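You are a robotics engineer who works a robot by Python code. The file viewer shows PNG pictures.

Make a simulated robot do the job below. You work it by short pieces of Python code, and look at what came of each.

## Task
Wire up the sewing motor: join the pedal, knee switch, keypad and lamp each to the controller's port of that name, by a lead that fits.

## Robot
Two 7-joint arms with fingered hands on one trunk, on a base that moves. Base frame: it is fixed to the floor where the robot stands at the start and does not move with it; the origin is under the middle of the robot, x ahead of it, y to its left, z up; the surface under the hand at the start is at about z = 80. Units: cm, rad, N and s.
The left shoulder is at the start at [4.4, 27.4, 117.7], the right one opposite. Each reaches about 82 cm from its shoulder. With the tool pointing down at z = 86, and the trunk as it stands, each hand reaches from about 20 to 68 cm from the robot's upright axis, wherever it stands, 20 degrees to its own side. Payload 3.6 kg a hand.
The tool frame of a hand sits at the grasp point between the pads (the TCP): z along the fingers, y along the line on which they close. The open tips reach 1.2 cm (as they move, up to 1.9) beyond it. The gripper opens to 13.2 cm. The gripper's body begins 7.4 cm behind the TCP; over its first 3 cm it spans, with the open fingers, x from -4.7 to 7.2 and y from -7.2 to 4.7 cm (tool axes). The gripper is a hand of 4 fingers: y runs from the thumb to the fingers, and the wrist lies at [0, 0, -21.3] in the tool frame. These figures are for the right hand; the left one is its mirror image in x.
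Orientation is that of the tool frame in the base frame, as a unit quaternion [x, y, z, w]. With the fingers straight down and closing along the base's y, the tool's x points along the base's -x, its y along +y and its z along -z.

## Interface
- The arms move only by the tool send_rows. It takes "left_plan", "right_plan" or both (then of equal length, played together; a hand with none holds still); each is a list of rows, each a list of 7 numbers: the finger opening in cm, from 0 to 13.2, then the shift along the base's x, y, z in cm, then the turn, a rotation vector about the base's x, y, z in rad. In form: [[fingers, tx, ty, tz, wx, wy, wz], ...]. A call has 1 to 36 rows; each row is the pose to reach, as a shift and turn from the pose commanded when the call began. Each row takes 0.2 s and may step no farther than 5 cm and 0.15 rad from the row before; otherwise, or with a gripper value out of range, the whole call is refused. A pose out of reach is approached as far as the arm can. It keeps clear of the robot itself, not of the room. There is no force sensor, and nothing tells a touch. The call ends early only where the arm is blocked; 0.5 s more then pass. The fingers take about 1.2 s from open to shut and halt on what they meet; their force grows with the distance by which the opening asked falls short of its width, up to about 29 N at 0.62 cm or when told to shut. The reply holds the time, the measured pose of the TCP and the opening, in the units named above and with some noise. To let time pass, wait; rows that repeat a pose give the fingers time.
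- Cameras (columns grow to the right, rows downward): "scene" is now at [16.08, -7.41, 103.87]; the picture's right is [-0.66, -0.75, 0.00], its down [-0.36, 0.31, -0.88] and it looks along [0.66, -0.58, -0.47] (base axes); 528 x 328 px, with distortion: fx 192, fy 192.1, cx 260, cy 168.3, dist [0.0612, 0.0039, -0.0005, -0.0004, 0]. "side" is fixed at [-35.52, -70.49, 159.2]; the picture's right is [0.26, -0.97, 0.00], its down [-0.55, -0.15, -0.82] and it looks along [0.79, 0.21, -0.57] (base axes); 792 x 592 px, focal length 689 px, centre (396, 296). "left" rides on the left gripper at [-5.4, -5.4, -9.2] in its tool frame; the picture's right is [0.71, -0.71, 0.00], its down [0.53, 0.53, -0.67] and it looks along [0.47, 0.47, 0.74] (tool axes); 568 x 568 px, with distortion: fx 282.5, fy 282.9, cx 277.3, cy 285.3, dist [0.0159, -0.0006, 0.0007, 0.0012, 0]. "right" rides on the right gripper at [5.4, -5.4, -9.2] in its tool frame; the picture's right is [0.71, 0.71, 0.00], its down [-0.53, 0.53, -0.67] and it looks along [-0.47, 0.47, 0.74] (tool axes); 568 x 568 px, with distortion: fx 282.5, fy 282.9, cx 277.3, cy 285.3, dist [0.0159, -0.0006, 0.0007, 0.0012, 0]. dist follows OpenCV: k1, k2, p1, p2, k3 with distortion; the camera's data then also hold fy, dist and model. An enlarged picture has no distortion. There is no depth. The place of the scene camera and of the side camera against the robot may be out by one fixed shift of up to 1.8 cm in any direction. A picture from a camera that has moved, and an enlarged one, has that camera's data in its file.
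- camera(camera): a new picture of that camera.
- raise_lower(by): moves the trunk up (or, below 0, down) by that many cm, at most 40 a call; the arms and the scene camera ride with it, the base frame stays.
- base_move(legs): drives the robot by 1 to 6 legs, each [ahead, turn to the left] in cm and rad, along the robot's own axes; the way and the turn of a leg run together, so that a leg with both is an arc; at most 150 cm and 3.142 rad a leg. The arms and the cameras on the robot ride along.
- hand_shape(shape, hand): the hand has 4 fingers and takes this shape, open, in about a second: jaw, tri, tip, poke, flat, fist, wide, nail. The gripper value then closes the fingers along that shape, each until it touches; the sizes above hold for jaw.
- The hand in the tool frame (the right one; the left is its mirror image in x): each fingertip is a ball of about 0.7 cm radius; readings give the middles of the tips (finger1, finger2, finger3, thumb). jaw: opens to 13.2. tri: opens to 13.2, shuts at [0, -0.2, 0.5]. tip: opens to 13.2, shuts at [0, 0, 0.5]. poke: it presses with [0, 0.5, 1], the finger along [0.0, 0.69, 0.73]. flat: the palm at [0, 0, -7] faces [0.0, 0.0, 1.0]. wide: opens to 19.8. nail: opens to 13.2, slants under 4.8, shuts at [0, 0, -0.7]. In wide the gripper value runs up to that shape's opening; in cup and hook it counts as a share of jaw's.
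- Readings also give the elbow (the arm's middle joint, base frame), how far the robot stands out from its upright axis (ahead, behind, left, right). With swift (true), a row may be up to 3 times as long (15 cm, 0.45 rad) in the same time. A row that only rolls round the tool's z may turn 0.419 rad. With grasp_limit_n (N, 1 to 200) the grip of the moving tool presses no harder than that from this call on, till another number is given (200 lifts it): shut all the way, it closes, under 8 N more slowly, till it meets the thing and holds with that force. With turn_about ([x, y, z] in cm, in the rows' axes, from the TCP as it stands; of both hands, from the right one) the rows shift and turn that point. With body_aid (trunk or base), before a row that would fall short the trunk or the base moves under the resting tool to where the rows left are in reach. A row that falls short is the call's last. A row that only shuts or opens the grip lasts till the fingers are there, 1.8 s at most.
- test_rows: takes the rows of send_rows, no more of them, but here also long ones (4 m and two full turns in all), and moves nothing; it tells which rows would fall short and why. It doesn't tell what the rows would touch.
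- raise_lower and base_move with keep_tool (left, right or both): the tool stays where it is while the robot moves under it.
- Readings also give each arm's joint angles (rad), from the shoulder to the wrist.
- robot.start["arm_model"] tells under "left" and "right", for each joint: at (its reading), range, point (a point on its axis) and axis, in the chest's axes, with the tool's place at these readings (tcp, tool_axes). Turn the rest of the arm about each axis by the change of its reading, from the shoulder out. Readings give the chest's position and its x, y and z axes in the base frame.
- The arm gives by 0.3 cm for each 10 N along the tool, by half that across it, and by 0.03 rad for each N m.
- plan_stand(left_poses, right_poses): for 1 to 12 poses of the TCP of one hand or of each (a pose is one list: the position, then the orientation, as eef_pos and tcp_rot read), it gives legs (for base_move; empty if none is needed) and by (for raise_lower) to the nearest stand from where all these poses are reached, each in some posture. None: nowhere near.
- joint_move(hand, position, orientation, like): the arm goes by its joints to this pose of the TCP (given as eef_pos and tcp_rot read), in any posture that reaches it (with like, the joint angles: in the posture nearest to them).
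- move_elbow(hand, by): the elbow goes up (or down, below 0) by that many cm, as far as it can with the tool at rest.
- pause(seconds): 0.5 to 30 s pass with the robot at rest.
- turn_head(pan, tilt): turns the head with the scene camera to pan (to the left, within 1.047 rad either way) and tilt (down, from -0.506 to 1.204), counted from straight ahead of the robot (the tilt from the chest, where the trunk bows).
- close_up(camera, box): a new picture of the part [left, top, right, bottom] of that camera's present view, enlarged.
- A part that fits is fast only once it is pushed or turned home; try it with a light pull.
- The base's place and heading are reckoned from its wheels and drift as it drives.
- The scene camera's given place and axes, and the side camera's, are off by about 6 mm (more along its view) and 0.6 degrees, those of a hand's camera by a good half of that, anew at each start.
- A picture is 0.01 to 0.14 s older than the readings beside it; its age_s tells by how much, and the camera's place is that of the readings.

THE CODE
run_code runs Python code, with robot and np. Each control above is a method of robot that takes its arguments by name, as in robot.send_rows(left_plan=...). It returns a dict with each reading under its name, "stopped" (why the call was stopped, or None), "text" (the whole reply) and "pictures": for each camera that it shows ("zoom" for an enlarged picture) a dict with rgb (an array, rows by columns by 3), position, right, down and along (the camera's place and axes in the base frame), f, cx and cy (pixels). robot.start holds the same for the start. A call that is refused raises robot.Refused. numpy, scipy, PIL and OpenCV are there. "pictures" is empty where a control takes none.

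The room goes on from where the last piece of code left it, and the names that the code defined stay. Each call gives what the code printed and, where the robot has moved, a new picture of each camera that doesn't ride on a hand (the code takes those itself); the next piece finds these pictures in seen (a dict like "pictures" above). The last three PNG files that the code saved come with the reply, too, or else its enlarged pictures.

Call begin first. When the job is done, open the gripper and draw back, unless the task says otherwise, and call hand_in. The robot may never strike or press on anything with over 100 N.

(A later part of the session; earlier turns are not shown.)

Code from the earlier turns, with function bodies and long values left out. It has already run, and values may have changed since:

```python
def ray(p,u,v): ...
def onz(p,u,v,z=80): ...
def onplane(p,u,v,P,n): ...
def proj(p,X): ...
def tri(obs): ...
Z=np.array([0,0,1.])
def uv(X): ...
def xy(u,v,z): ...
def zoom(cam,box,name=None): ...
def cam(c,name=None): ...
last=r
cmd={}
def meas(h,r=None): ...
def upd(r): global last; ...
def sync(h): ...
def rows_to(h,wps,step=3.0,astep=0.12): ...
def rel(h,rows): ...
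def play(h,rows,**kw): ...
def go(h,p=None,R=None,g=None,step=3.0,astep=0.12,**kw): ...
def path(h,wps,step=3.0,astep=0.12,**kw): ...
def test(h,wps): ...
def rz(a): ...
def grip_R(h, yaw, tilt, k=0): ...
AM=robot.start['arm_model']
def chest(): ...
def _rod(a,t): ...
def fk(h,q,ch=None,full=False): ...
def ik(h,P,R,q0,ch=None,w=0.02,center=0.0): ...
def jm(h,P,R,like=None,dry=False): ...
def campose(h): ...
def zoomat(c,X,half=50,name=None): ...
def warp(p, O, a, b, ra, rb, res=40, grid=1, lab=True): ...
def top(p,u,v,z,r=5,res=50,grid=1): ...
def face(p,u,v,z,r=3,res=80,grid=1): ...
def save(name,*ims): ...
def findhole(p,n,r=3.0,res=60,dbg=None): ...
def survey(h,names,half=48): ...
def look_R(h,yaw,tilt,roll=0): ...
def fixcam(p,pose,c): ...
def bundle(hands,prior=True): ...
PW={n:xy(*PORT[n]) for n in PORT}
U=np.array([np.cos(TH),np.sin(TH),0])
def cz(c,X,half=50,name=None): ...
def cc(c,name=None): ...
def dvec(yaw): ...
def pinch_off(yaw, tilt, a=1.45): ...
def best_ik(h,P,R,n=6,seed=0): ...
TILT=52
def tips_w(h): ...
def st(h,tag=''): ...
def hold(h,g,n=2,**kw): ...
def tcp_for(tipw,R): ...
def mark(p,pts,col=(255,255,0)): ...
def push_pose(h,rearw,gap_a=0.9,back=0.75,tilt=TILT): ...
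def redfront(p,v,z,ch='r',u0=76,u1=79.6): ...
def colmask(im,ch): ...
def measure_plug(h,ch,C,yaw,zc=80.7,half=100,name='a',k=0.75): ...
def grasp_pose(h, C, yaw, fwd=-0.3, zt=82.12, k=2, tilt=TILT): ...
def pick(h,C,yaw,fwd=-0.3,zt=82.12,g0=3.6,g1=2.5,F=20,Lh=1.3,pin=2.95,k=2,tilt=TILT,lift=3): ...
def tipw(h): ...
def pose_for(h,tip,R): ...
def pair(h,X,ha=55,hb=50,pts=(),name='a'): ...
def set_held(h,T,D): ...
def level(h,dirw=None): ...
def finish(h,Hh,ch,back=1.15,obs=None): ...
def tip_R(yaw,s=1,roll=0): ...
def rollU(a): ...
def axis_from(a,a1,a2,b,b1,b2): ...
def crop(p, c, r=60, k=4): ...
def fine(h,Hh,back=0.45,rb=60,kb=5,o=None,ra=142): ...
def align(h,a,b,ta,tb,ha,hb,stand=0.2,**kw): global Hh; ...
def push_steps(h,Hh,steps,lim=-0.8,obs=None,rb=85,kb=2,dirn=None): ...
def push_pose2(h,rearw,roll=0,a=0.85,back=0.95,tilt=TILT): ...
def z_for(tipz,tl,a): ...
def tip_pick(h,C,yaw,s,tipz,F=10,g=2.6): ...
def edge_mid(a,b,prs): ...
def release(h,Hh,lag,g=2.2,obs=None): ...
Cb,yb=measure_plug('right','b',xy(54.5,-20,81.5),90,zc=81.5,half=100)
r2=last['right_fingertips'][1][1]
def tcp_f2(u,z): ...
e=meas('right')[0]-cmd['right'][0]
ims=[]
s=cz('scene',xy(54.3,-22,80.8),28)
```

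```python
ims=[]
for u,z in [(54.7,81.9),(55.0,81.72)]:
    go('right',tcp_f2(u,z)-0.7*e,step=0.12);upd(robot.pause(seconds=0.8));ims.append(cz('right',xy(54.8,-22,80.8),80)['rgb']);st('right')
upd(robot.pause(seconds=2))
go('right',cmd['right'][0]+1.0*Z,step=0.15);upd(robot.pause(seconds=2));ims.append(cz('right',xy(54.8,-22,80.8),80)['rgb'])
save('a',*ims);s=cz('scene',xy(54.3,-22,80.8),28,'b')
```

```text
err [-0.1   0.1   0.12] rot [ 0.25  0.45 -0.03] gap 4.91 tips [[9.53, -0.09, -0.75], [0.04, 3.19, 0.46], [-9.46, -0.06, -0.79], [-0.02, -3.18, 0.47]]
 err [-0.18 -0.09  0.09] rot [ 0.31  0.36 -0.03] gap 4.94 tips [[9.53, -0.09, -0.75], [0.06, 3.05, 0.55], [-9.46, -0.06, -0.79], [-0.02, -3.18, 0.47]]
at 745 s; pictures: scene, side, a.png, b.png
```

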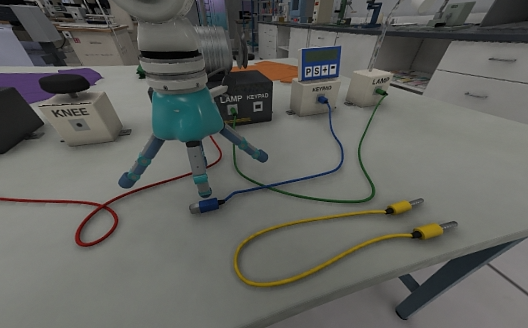

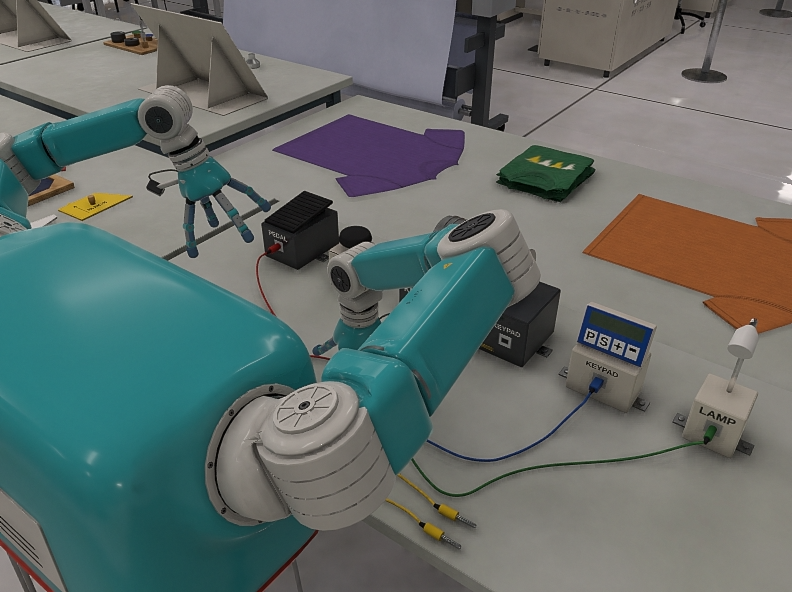

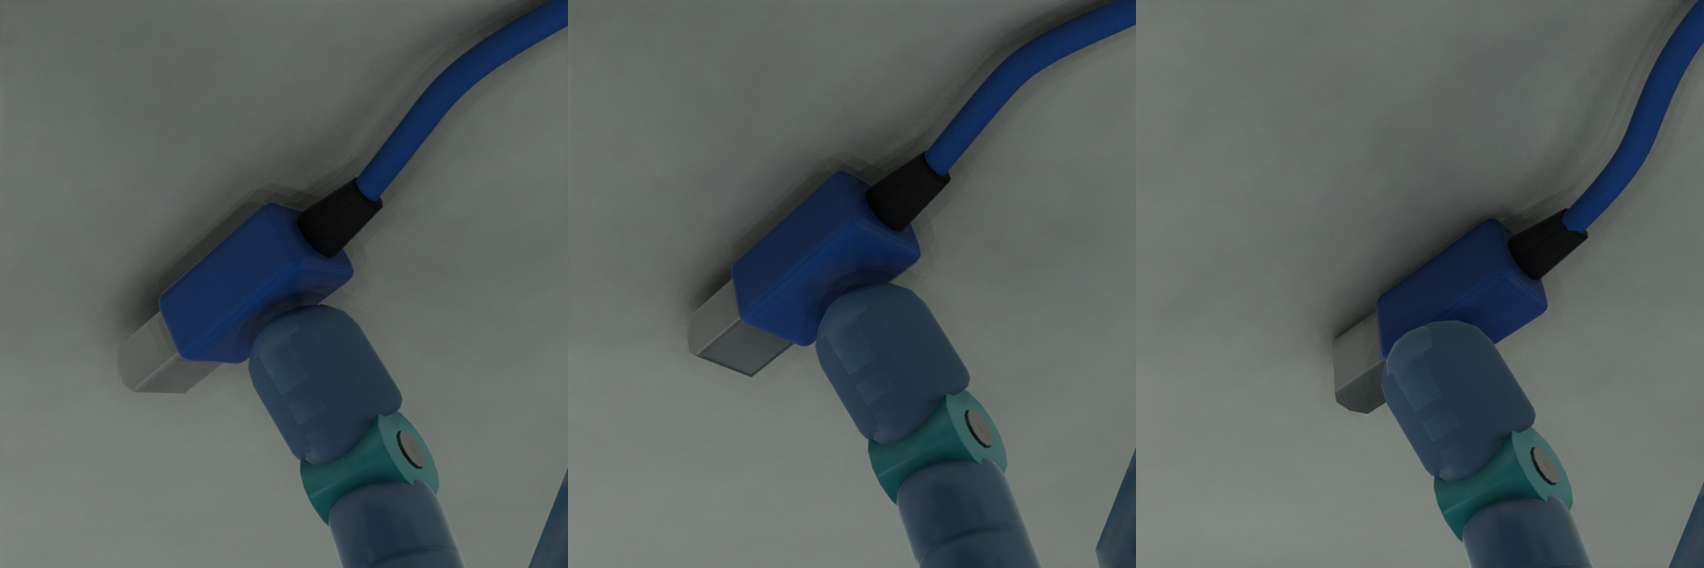

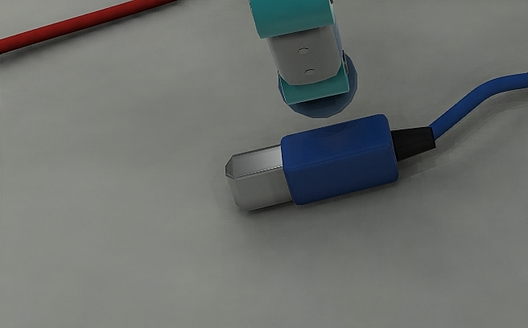

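```python
go('right',xy(54.5,-21.5,86),step=1.0);upd(robot.pause(seconds=0.6))
Cb,yb=measure_plug('right','b',xy(53.7,-22,81.5),90,zc=81.5,half=100,name='b')
u0,v0,_=uv(Cb);d=dvec(yb);n=dvec(yb-90)   # n points to +u
Rt=tip_R(yb,-1)
def tcp_th(s,z): 
    P=Cb+0.1*d+(s-3.18)*n;P[2]=z+0.5;return P
go('right',tcp_th(1.8,83.5),Rt,step=1.0);upd(robot.pause(seconds=0.5));e=meas('right')[0]-cmd['right'][0]
go('right',tcp_th(1.8,81.15)-0.7*e,step=0.6);upd(robot.pause(seconds=0.5));print(tips_w('right'))
ims=[]
for seg in ([(1.25,81.15),(0.8,81.45),(0.3,81.7),(-0.1,81.85),(-0.5,81.95)],[(-0.9,82.0),(-1.3,82.0)],[(-1.7,81.9),(-2.0,81.72)]):
    path('right',[(tcp_th(s,z)-0.7*e,) for s,z in seg],step=0.2);upd(robot.pause(seconds=0.8));ims.append(cz('scene',xy(u0-0.7,v0,80.8),28)['rgb'])
save('a',*ims)
```

```text
centre [ 54.15 -22.49] yaw 91.8 len 2.59 wid 1.19
[[ 52.96 -31.98  82.58]
 [ 49.4  -22.6   81.35]
 [ 52.43 -13.    82.64]
 [ 55.79 -22.36  81.36]]
at 758 s; pictures: scene, side, b.png, a.png
```

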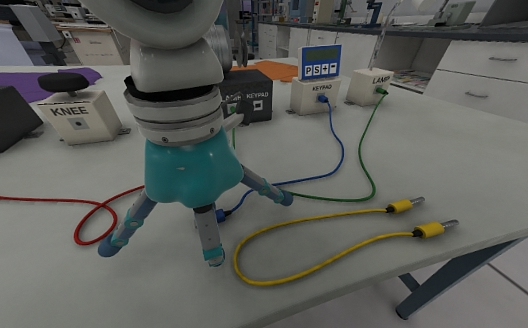

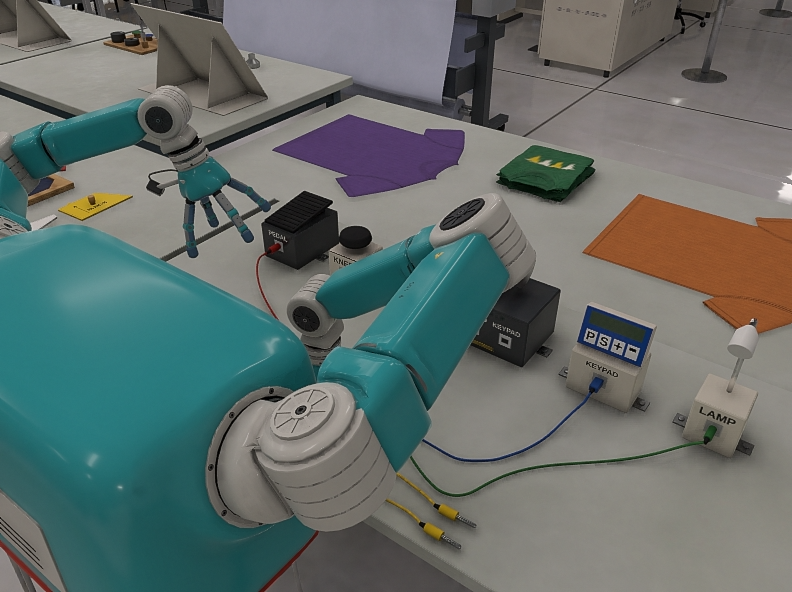

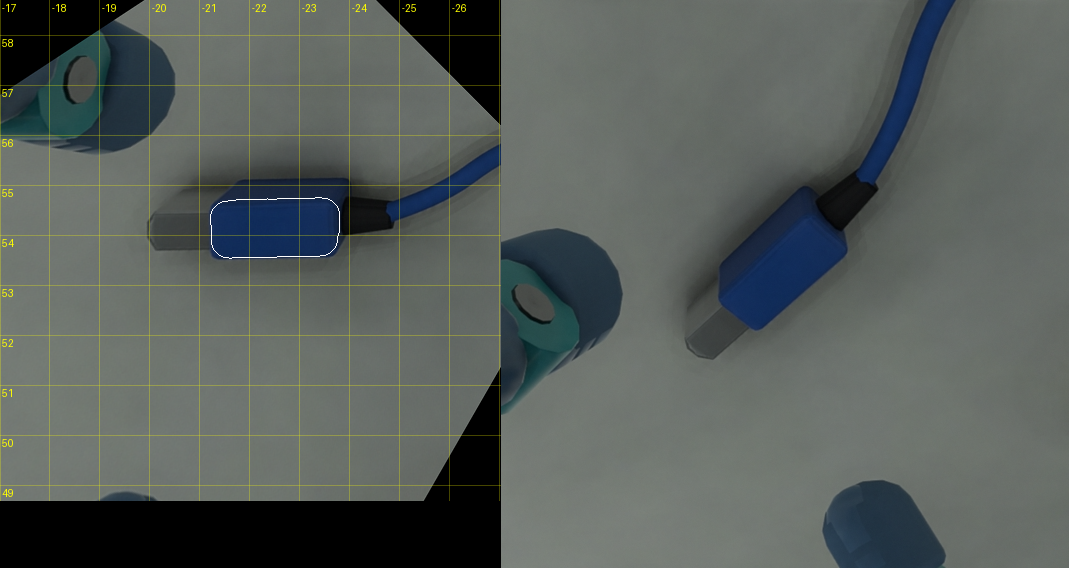

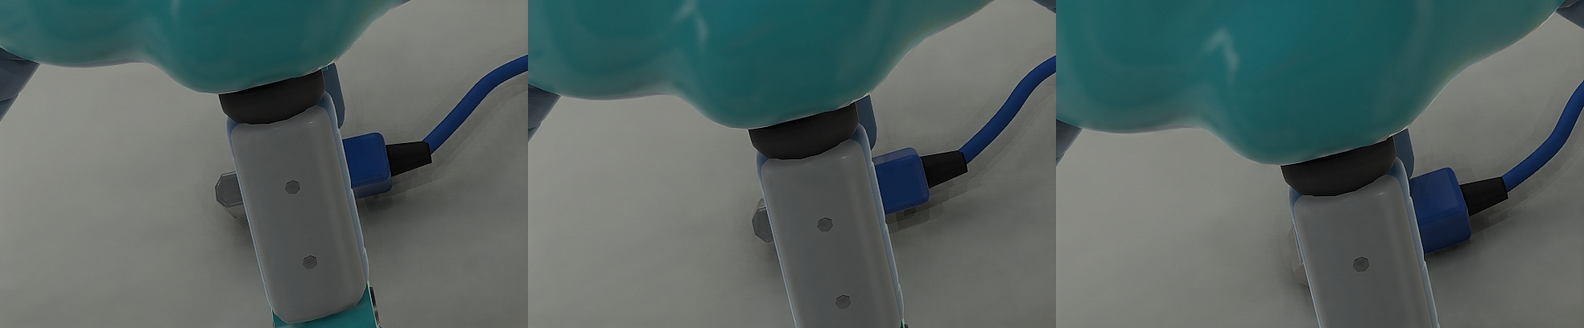

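```python
ims=[cz('right',xy(52.5,-22.4,80.8),80)['rgb']];st('right')
go('right',tcp_th(-2.15,81.62)-0.7*e,step=0.1);upd(robot.pause(seconds=3));st('right');ims.append(cz('right',xy(52.5,-22.4,80.8),80)['rgb'])
go('right',cmd['right'][0]+1.2*Z,step=0.12);upd(robot.pause(seconds=1.5))
go('right',cmd['right'][0]+3*Z+3*U,step=1.0);upd(robot.pause(seconds=1.0))
ims.append(cz('right',xy(52.5,-22.4,80.8),70)['rgb']);save('a',*ims)
```

```text
err [0.04 0.04 0.11] rot [ 0.07 -0.09 -0.2 ] gap 4.96 tips [[9.53, -0.09, -0.75], [0.06, 3.22, 0.5], [-9.46, -0.06, -0.79], [-0.02, -2.99, 0.49]]
 err [-0.06 -0.07  0.33] rot [ 0.2  -0.28 -0.29] gap 5.02 tips [[9.51, -0.01, -0.85], [0.06, 3.22, 0.5], [-9.46, -0.06, -0.79], [0.0, -2.98, 0.54]]
at 769 s; pictures: scene, side, a.png
```

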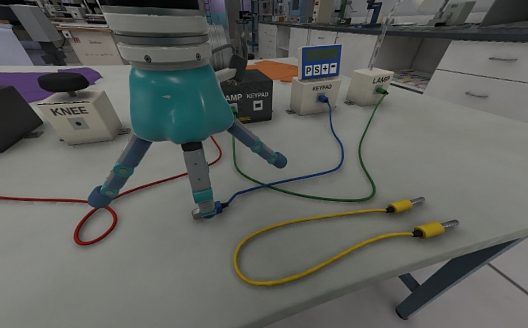

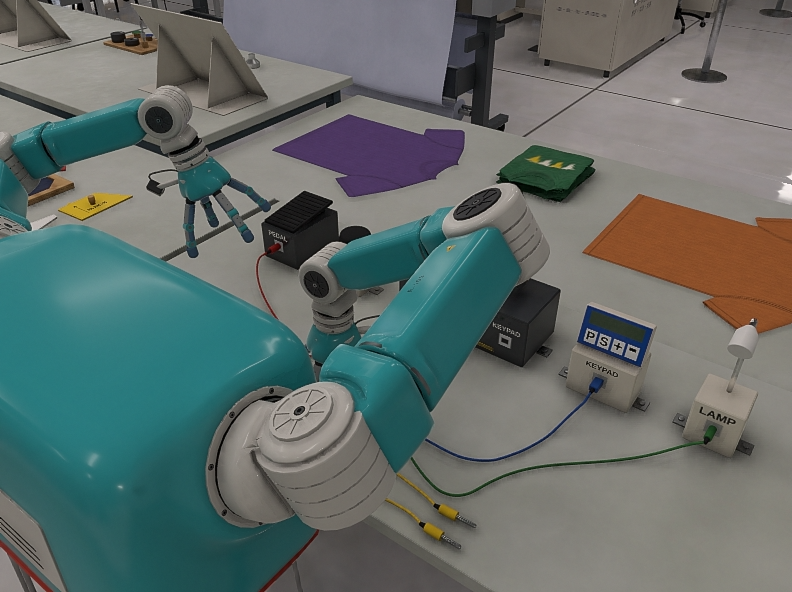

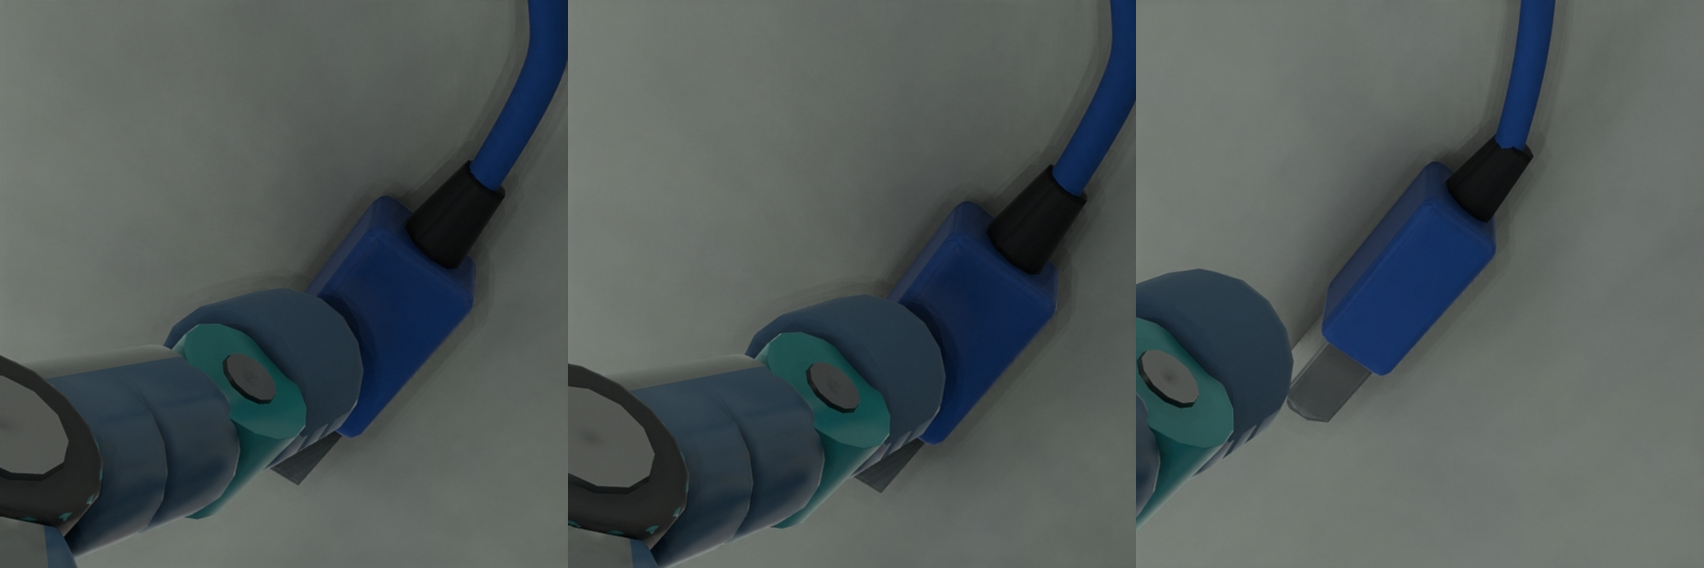

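```python
import inspect
st('right'); st('left')
```

```text
 err [-0.05 -0.03 -0.02] rot [ 0.21  0.29 -0.29] gap 4.98 tips [[9.51, -0.01, -0.85], [0.06, 3.22, 0.5], [-9.46, -0.06, -0.79], [0.01, -3.25, 0.55]]
 err [ 0.32 -0.06  0.21] rot [-0.01  0.13 -0.13] gap 13.17 tips [[-7.24, 0.01, 0.52], [-0.04, 7.34, 0.5], [7.32, 0.0, 0.5], [0.02, -7.32, 0.61]]
at 769 s; pictures: none, as the robot has not moved
```

```python
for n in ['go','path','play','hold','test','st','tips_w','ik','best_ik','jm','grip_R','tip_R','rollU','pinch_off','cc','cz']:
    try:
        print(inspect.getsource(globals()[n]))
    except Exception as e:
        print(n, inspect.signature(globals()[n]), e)
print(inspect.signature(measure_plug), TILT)
s=cc('side');sc=cc('scene');r_=cc('right');l_=cc('left')
save('a',s['rgb'],sc['rgb']);save('b',r_['rgb'],l_['rgb'])
```

```text
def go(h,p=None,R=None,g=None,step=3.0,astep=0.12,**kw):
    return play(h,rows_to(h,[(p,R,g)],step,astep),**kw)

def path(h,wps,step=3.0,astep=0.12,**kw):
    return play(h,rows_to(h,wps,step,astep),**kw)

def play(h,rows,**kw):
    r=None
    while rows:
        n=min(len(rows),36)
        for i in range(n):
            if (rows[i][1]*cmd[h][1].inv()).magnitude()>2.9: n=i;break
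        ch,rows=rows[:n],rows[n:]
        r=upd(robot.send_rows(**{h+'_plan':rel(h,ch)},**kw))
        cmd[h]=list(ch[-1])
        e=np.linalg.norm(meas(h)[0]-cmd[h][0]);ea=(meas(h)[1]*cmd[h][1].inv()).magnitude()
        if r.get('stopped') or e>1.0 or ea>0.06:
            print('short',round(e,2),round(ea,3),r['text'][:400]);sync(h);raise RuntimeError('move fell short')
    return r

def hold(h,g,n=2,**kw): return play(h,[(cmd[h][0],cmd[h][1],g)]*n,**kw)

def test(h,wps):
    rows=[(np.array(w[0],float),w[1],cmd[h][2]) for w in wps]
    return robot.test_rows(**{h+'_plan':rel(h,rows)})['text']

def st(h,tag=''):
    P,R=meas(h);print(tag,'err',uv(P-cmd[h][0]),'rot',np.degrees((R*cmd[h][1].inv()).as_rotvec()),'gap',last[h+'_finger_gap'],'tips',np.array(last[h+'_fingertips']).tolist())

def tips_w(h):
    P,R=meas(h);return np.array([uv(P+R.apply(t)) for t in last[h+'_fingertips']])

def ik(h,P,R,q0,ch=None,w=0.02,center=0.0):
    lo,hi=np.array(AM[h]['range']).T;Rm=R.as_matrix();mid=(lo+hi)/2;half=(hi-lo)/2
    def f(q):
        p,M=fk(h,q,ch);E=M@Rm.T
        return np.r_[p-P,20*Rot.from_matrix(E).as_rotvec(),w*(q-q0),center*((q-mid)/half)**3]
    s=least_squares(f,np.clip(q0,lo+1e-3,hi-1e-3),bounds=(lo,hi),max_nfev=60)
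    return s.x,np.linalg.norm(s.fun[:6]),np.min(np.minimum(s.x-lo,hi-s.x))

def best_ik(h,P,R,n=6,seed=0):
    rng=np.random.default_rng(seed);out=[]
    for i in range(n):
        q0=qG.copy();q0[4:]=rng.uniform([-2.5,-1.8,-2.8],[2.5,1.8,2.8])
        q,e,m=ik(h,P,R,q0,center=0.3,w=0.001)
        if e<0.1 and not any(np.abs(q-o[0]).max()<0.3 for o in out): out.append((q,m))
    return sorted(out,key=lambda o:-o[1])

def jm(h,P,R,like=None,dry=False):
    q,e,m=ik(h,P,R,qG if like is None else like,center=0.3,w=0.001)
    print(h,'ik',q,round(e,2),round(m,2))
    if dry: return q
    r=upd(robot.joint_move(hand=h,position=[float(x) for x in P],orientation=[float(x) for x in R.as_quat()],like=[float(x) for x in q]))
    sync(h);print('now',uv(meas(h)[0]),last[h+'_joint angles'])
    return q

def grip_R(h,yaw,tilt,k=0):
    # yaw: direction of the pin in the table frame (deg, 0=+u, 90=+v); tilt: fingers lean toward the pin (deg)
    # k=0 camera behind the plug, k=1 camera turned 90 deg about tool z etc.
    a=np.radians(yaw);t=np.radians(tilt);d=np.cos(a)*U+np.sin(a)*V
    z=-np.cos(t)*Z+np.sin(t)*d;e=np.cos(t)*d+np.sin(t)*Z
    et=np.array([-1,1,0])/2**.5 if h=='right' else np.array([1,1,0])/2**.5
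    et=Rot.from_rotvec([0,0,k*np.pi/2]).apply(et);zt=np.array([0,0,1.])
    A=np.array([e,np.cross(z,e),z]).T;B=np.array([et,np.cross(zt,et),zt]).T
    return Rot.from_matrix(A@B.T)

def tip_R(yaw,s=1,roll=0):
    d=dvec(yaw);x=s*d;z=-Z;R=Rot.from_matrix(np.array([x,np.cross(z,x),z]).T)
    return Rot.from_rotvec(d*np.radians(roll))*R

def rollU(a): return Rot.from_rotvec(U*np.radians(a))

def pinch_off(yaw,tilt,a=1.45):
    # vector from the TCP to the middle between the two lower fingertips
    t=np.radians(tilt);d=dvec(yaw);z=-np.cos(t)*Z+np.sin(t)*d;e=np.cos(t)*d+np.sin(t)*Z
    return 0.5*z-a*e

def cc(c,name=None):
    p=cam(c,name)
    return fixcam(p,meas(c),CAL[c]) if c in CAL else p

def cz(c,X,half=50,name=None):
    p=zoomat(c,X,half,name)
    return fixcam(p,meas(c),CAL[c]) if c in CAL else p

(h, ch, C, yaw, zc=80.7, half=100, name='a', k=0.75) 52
at 769 s; pictures: a.png, b.png
```

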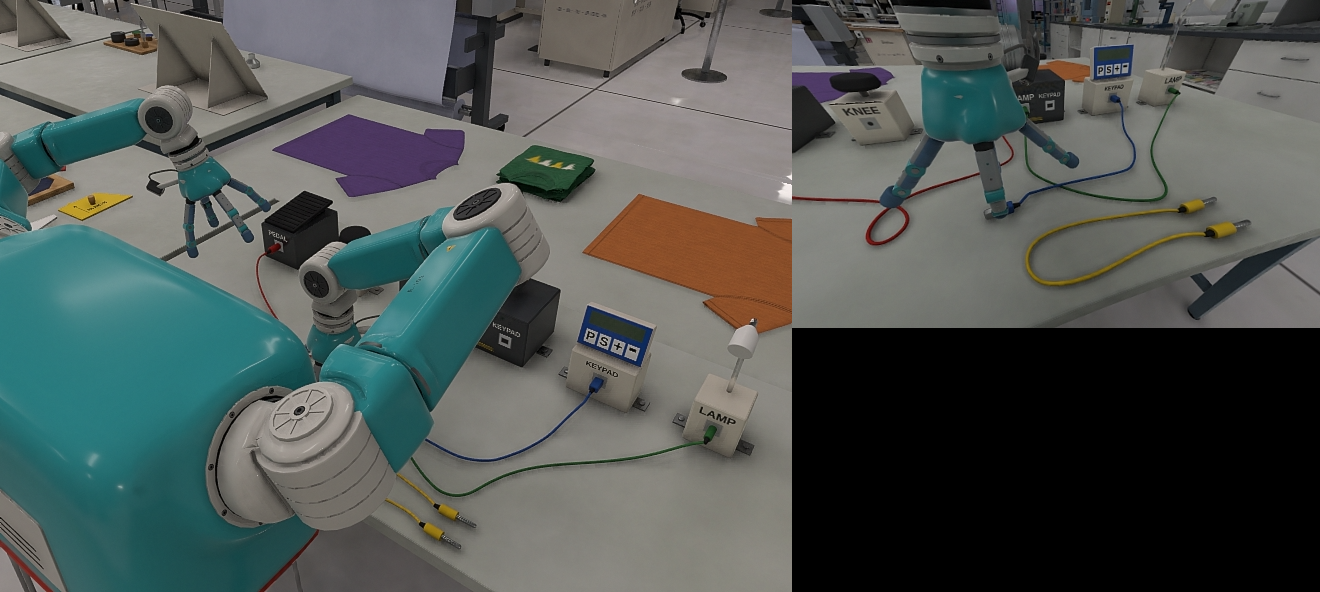

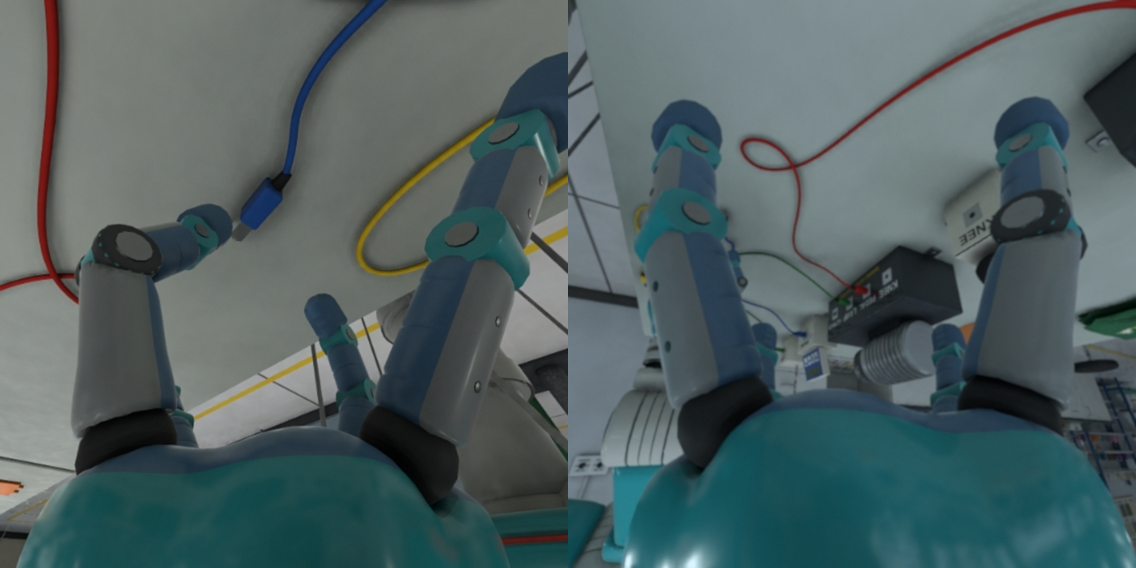

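```python
np.set_printoptions(precision=2,suppress=True)
print(AM['right']['range'])
print(last['right_joint angles'],last['left_joint angles'])
Cb=xy(53.5,-22.4,80.55)
P0,R0=grasp_pose('right',Cb,95,fwd=-0.7,zt=82.02,tilt=55)
Pk=PW['KEYPAD']-2.0*U+1.4*Z;Rk=grip_R('right',0,55,2)
for q,m in best_ik('right',P0,R0,n=10):
    print('start',q,round(m,2))
    qq=q
    for t in np.linspace(0,1,11)[1:]:
        qq,e,mm=ik('right',P0*(1-t)+Pk*t+3*Z*np.sin(np.pi*t),grip_R('right',95*(1-t),55,2),qq,w=0.05,center=0.05)
        print('   ',round(t,1),qq,round(e,2),round(mm,2))
print(best_ik('right',Pk,Rk,n=10))
```

```text
[[-1.15192, 2.96706], [-0.40143, 2.56563], [-2.56563, 2.56563], [0.03491, 2.51327], [-2.86234, 2.86234], [-2.00713, 2.00713], [-3.00197, 3.00197]]
[1.82, 0.398, -1.792, 1.799, 1.717, -1.03, -1.497] [0.944, 1.323, -0.557, 2.08, 1.705, -1.51, -0.874]
start [ 0.62  0.6  -0.88  1.81  1.48 -0.92  1.54] 0.7
    0.1 [ 0.59  0.64 -0.83  1.87  1.35 -0.88  1.73] 0.0 0.64
    0.2 [ 0.55  0.64 -0.76  1.92  1.19 -0.87  1.93] 0.0 0.59
    0.3 [ 0.5   0.6  -0.67  1.96  1.02 -0.92  2.1 ] 0.0 0.56
    0.4 [ 0.45  0.53 -0.57  1.98  0.84 -1.    2.23] 0.0 0.54
    0.5 [ 0.41  0.42 -0.47  1.98  0.66 -1.08  2.32] 0.0 0.54
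    0.6 [ 0.39  0.3  -0.39  1.96  0.48 -1.15  2.37] 0.0 0.56
    0.7 [ 0.38  0.18 -0.32  1.92  0.29 -1.19  2.41] 0.0 0.59
    0.8 [ 0.39  0.08 -0.26  1.85  0.1  -1.19  2.47] 0.0 0.48
    0.9 [ 0.42 -0.01 -0.21  1.76 -0.08 -1.18  2.55] 0.0 0.39
    1.0 [ 0.48 -0.08 -0.16  1.64 -0.27 -1.15  2.67] 0.0 0.32
start [ 0.84  0.73 -1.18  1.82 -1.48  0.65 -1.6 ] 0.69
    0.1 [ 0.83  0.79 -1.15  1.88 -1.65  0.58 -1.34] 0.0 0.63
    0.2 [ 0.78  0.81 -1.07  1.93 -1.89  0.59 -1.06] 0.0 0.58
    0.3 [ 0.71  0.8  -0.96  1.97 -2.11  0.66 -0.82] 0.0 0.55
    0.4 [ 0.64  0.75 -0.85  1.99 -2.3   0.76 -0.64] 0.0 0.53
    0.5 [ 0.6   0.69 -0.76  1.99 -2.47  0.87 -0.5 ] 0.0 0.39
    0.6 [ 0.57  0.62 -0.71  1.97 -2.63  0.96 -0.37] 0.0 0.23
    0.7 [ 0.58  0.57 -0.69  1.93 -2.78  1.04 -0.23] 0.0 0.08
    0.8 [ 0.91  0.76 -1.11  1.87 -2.86  1.    0.36] 0.19 0.0
    0.9 [ 1.49  0.75 -1.85  1.79 -2.86  0.96  1.13] 0.1 0.0
    1.0 [ 1.47  0.69 -1.82  1.67 -2.79  1.05  1.15] 0.0 0.08
start [ 1.61  0.64 -2.19  1.82 -2.13 -0.3  -0.47] 0.38
    0.1 [ 1.49  0.79 -2.    1.88 -2.01 -0.11 -0.59] 0.0 0.56
    0.2 [ 1.23  0.9  -1.64  1.94 -2.11  0.17 -0.56] 0.0 0.57
    0.3 [ 1.02  0.92 -1.36  1.98 -2.26  0.39 -0.44] 0.0 0.54
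    0.4 [ 0.87  0.89 -1.15  2.   -2.4   0.57 -0.33] 0.0 0.46
    0.5 [ 0.77  0.82 -1.    1.99 -2.53  0.73 -0.24] 0.0 0.34
    0.6 [ 0.7   0.75 -0.89  1.97 -2.65  0.87 -0.16] 0.0 0.21
    0.7 [ 0.68  0.68 -0.84  1.93 -2.78  0.98 -0.05] 0.0 0.08
    0.8 [ 0.91  0.77 -1.11  1.87 -2.86  1.    0.36] 0.19 0.0
    0.9 [ 1.49  0.75 -1.85  1.79 -2.86  0.96  1.13] 0.1 0.0
    1.0 [ 1.47  0.69 -1.82  1.67 -2.79  1.05  1.15] 0.0 0.08
start [ 1.64  0.62 -2.24  1.81  1.11  0.34  2.6 ] 0.33
    0.1 [ 1.53  0.77 -2.06  1.88  1.28  0.16  2.43] 0.0 0.51
    0.2 [ 1.19  0.9  -1.59  1.94  1.11 -0.21  2.48] 0.0 0.52
    0.3 [ 0.93  0.9  -1.25  1.97  0.95 -0.46  2.58] 0.0 0.43
    0.4 [ 0.74  0.82 -0.98  1.99  0.81 -0.68  2.62] 0.0 0.38
    0.5 [ 0.58  0.68 -0.75  1.99  0.67 -0.88  2.63] 0.0 0.37
    0.6 [ 0.48  0.5  -0.57  1.96  0.51 -1.04  2.6 ] 0.0 0.4
    0.7 [ 0.43  0.31 -0.43  1.92  0.32 -1.15  2.57] 0.0 0.44
    0.8 [ 0.41  0.15 -0.33  1.85  0.13 -1.19  2.56] 0.0 0.45
    0.9 [ 0.43  0.03 -0.25  1.76 -0.07 -1.18  2.6 ] 0.0 0.41
    1.0 [ 0.48 -0.06 -0.18  1.64 -0.26 -1.15  2.69] 0.0 0.31
[(array([ 1.39,  0.71, -1.7 ,  1.67,  0.33, -1.08, -2.09]), np.float64(0.8406138669807468)), (array([ 0.47, -0.1 , -0.15,  1.64, -0.28, -1.14,  2.65]), np.float64(0.30389286757021894)), (array([ 1.44,  0.7 , -1.78,  1.67, -2.79,  1.06,  1.12]), np.float64(0.07008891038707743)), (array([ 0.47, -0.1 , -0.14,  1.64,  2.86,  1.14, -0.49]), np.float64(8.171241461241152e-14))]
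at 769 s; pictures: none, as the robot has not moved
```

```python
qK=np.array([1.39,0.71,-1.7,1.67,0.33,-1.08,-2.09])
for (u_,v_) in [(53.5,-22.4),(58,-28)]:
    qq=qK
    for y in [0,20,40,55,70,80,90,100]:
        P,R=grasp_pose('right',xy(u_,v_,80.55),y,fwd=-0.7,zt=82.02,tilt=55)
        qq,e,mm=ik('right',P,R,qq,w=0.02,center=0.2)
        print(u_,v_,y,qq,round(e,2),round(mm,2))
print(last.keys())
```

```text
53.5 -22.4 0 [ 1.68  0.02 -2.05  1.98  0.61 -1.68 -1.31] 0.0 0.33
53.5 -22.4 20 [ 1.33  0.34 -1.89  2.14  0.08 -1.59 -1.89] 0.0 0.37
53.5 -22.4 40 [ 1.28  0.57 -1.88  2.2  -0.1  -1.18 -2.15] 0.0 0.32
53.5 -22.4 55 [ 1.35  0.67 -1.95  2.16 -0.2  -0.82 -2.18] 0.0 0.35
53.5 -22.4 70 [ 1.43  0.73 -2.01  2.07 -0.38 -0.46 -2.1 ] 0.0 0.44
53.5 -22.4 80 [ 1.45  0.74 -2.01  1.98 -0.65 -0.23 -1.92] 0.0 0.53
53.5 -22.4 90 [ 0.94  0.79 -1.34  1.88 -1.57  0.46 -1.4 ] 0.0 0.63
53.5 -22.4 100 [ 0.83  0.7  -1.13  1.76 -1.39  0.75 -1.74] 0.0 0.76
58 -28 0 [ 1.48  0.32 -1.97  2.06  0.35 -1.68 -1.57] 0.0 0.33
58 -28 20 [ 1.2   0.61 -1.79  2.17 -0.02 -1.4  -2.07] 0.0 0.34
58 -28 40 [ 1.26  0.79 -1.86  2.17 -0.14 -0.94 -2.17] 0.0 0.34
58 -28 55 [ 1.34  0.86 -1.94  2.1  -0.28 -0.58 -2.15] 0.0 0.41
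58 -28 70 [ 1.39  0.89 -1.97  1.97 -0.62 -0.23 -1.94] 0.0 0.54
58 -28 80 [ 0.91  0.92 -1.31  1.87 -1.53  0.39 -1.38] 0.0 0.64
58 -28 90 [ 0.77  0.81 -1.05  1.74 -1.36  0.72 -1.74] 0.0 0.77
58 -28 100 [ 0.77  0.73 -0.96  1.61 -1.26  0.95 -1.96] 0.0 0.91
dict_keys(['stopped', 'text', 'time', 'left_eef_pos', 'left_tcp_rot', 'left_finger_gap', 'left_shape', 'left_fingertips', 'left_joint angles', 'left_elbow', 'right_eef_pos', 'right_tcp_rot', 'right_finger_gap', 'right_shape', 'right_fingertips', 'right_joint angles', 'right_elbow', 'trunk travel left (down, up)', 'robot x, y, heading', 'stands out', 'chest position', 'chest axes', 'head pan, tilt', 'pictures'])
at 769 s; pictures: none, as the robot has not moved
```

```python
go('right',cmd['right'][0]+8*Z+2*U);upd(robot.pause(seconds=0.6))
r_=cc('right');sc=cc('scene')
save('a',top(r_,58,-32,80.2,20,16,5),top(sc,58,-32,80.2,20,16,5))
save('b',r_['rgb'],sc['rgb'])
```

```text
at 770 s; pictures: scene, side, a.png, b.png
```

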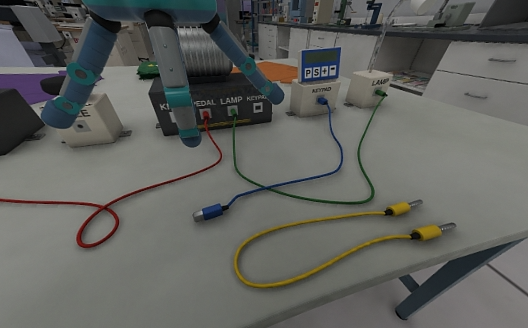

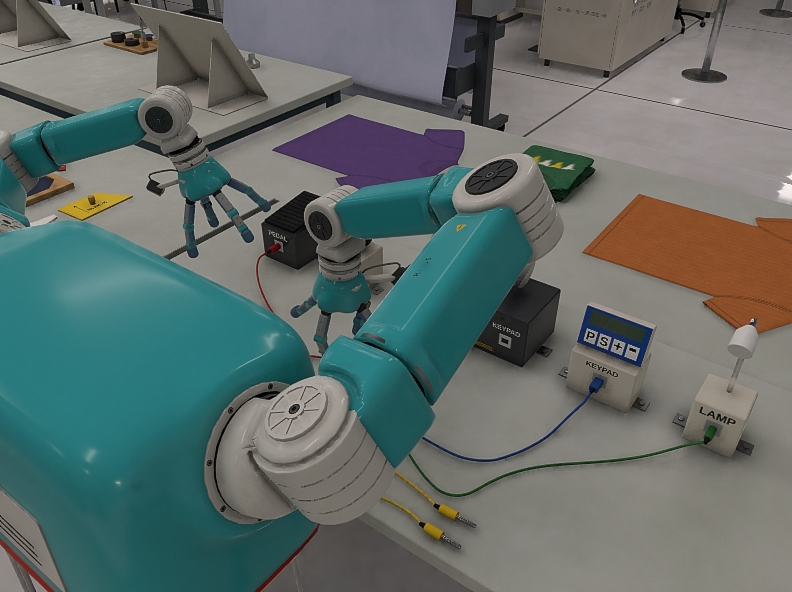

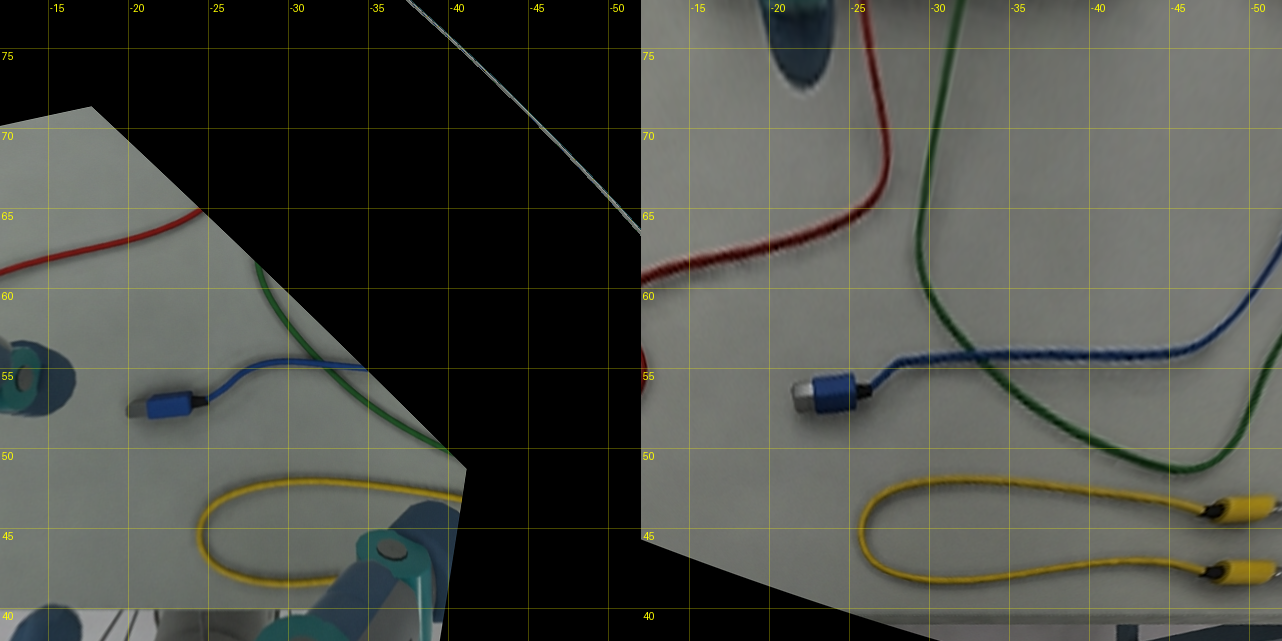

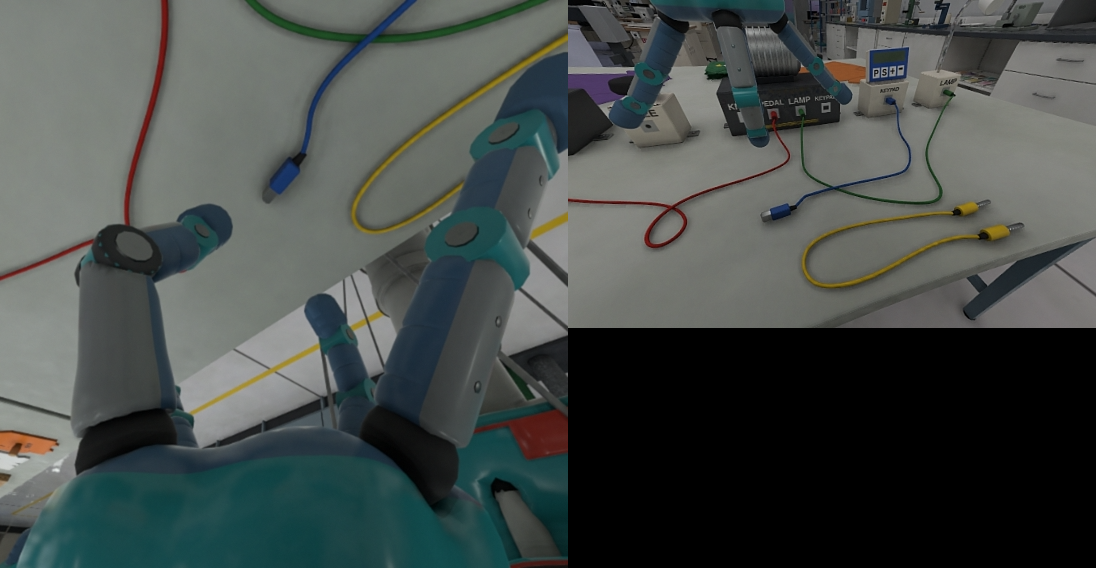

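```python
go('right',cmd['right'][0]-8*Z-1.3*U);upd(robot.pause(seconds=0.6))
Cb,yb=measure_plug('right','b',xy(52.8,-22.5,81),95,zc=81.2,half=80)
print(uv(Cb),yb)
```

```text
centre [ 52.95 -22.81] yaw 96.9 len 2.69 wid 1.19
[ 52.95 -22.81  81.2 ] 96.88844081127444
at 772 s; pictures: scene, side, a.png
```

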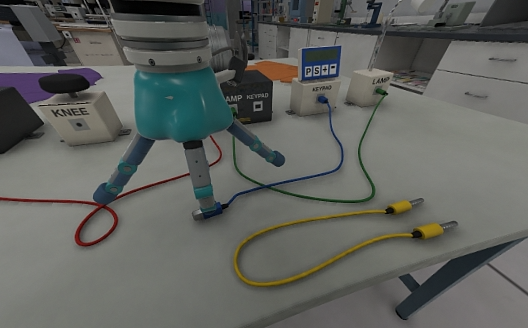

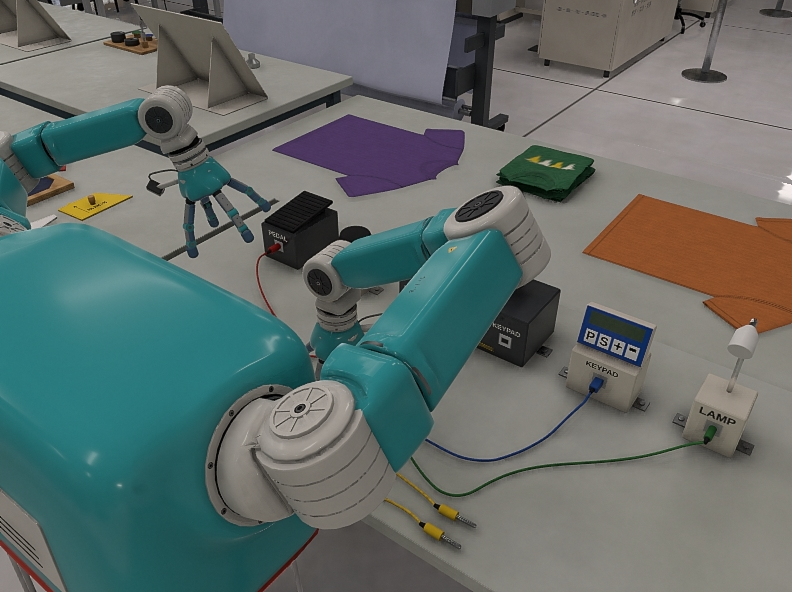

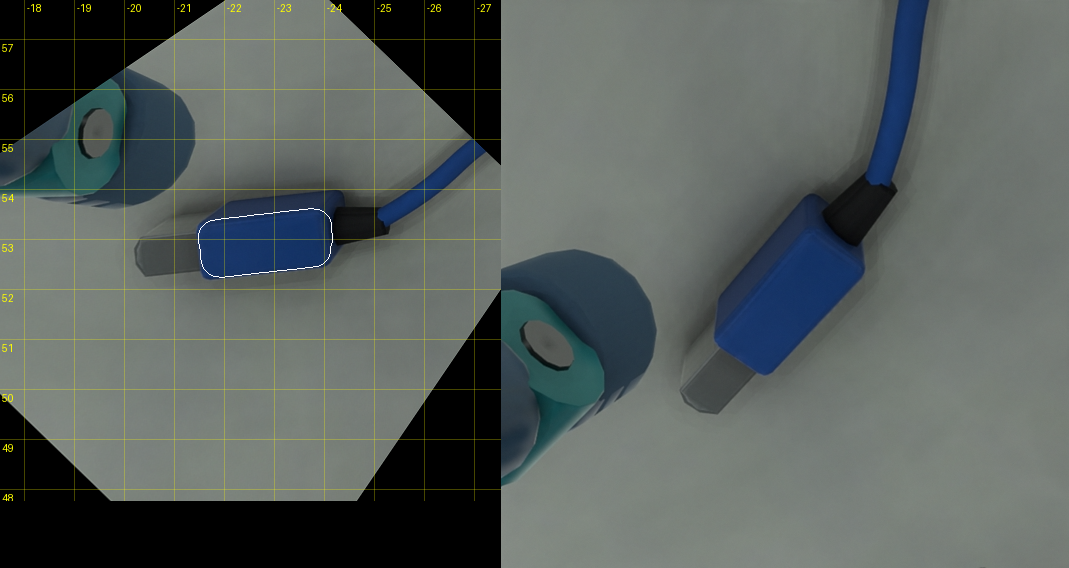

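```python
h='right'
Cb=xy(53.1,-22.92,80.75)
z0=tip_pick(h,Cb,97,-1,80.85,F=8,g=2.8)
P=cmd[h][0].copy()
go(h,P+0.5*Z,step=0.5)
P2=xy(59.3,-23.2,P[2]+0.5)
path(h,[(P2,tip_R(45,-1),None)],step=1.0,astep=0.1)
go(h,None,tip_R(50,-1))
go(h,P2-0.5*Z,step=0.3);upd(robot.pause(seconds=1.0));st(h)
a=cz(h,P2-1*Z,130)
hold(h,2.6,3,grasp_limit_n=30);upd(robot.pause(seconds=0.8))
go(h,cmd[h][0]+5*Z,g=4,step=1.5);upd(robot.pause(seconds=0.5))
b=cz(h,P2-1*Z,130);save('a',a['rgb'],b['rgb'])
```

```text
err [-0.04  0.02  0.01] rot [-0.    0.    0.08] gap 2.84 tips [[9.71, -0.05, -0.91], [-0.01, 1.95, 0.44], [-9.19, -0.02, -0.59], [-0.03, -2.07, 0.48]]
 err [-0.04  0.02  0.01] rot [-0.    0.    0.08] gap 0.98 tips [[8.44, 0.03, -0.12], [-0.02, 1.11, 0.53], [-8.41, -0.07, 0.01], [-0.04, -1.02, 0.47]]
 err [-0.06  0.03  0.  ] rot [0.13 0.39 0.05] gap 0.98 tips [[7.46, -0.03, 0.43], [-0.02, 1.11, 0.53], [-8.36, -0.03, 0.06], [-0.04, -1.02, 0.47]]
at 787 s; pictures: scene, side, a.png
```

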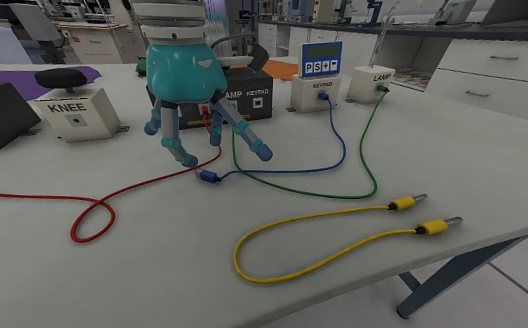

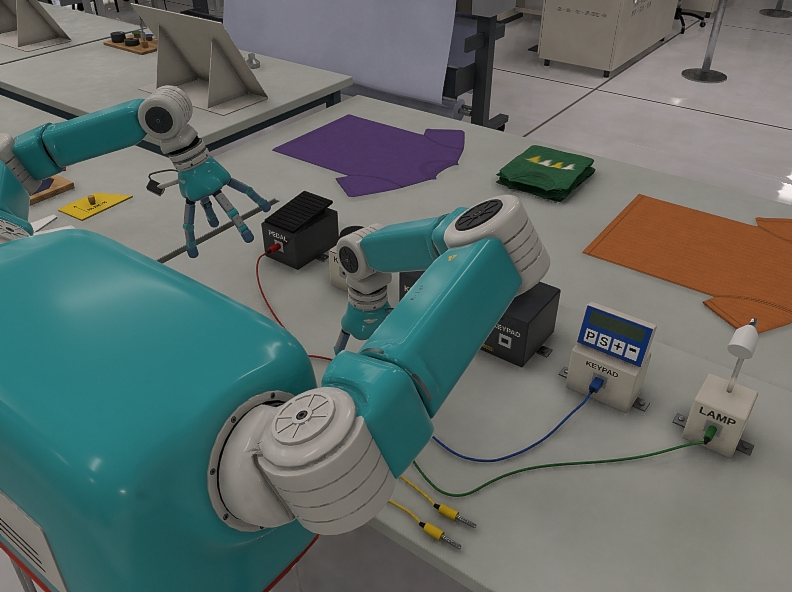

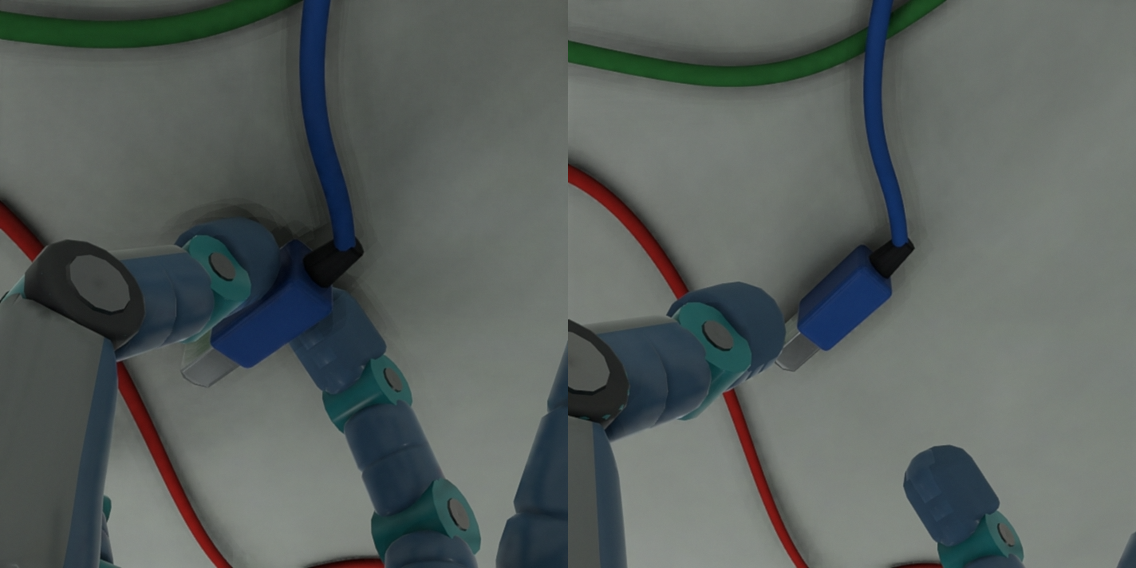

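```python
Cb,yb=measure_plug('right','b',xy(59.3,-23.2,81),58,zc=81.5,half=80,name='b')
Cb[2]=80.55
go(h,cmd[h][0]+7*Z,g=6)
upd(robot.hand_shape(shape='jaw',hand='right'));cmd[h][2]=13.2
P,R=grasp_pose(h,Cb,yb,fwd=-0.7,zt=82.02,tilt=55)
qP=np.array([1.34,0.86,-1.94,2.1,-0.28,-0.58,-2.15])
print(ik(h,P+8*Z,R,qP,center=0.3,w=0.001), last['right_joint angles'])
for y,t,pp in [(-122,27,(65,-13,92)),(-110,27,(64,-12,92)),(-100,27,(63,-11,92))]:
    print(ik('left',xy(*pp),grip_R('left',y,t,0),np.array(last['left_joint angles']),center=0.3,w=0.001))
```

```text
centre [ 59.31 -23.15] yaw 50.3 len 2.61 wid 1.18
(array([ 1.62,  0.77, -1.91,  2.19,  0.06, -0.74, -2.14]), np.float64(0.0023803303805418788), np.float64(0.32026119796965036)) [1.892, 0.468, -1.723, 1.571, 1.925, -1.178, -1.089]
(array([ 1.34,  0.69, -1.17,  1.35,  1.9 , -1.41, -2.04]), np.float64(0.0023212165553593875), np.float64(0.6011842030136196))
(array([ 1.29,  0.79, -1.15,  1.53,  1.84, -1.3 , -1.77]), np.float64(0.0015411757633601833), np.float64(0.7066455286933302))
(array([ 1.26,  0.87, -1.14,  1.68,  1.78, -1.22, -1.55]), np.float64(0.0010762059499485643), np.float64(0.7910120490017611))
at 789 s; pictures: scene, side, b.png
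```

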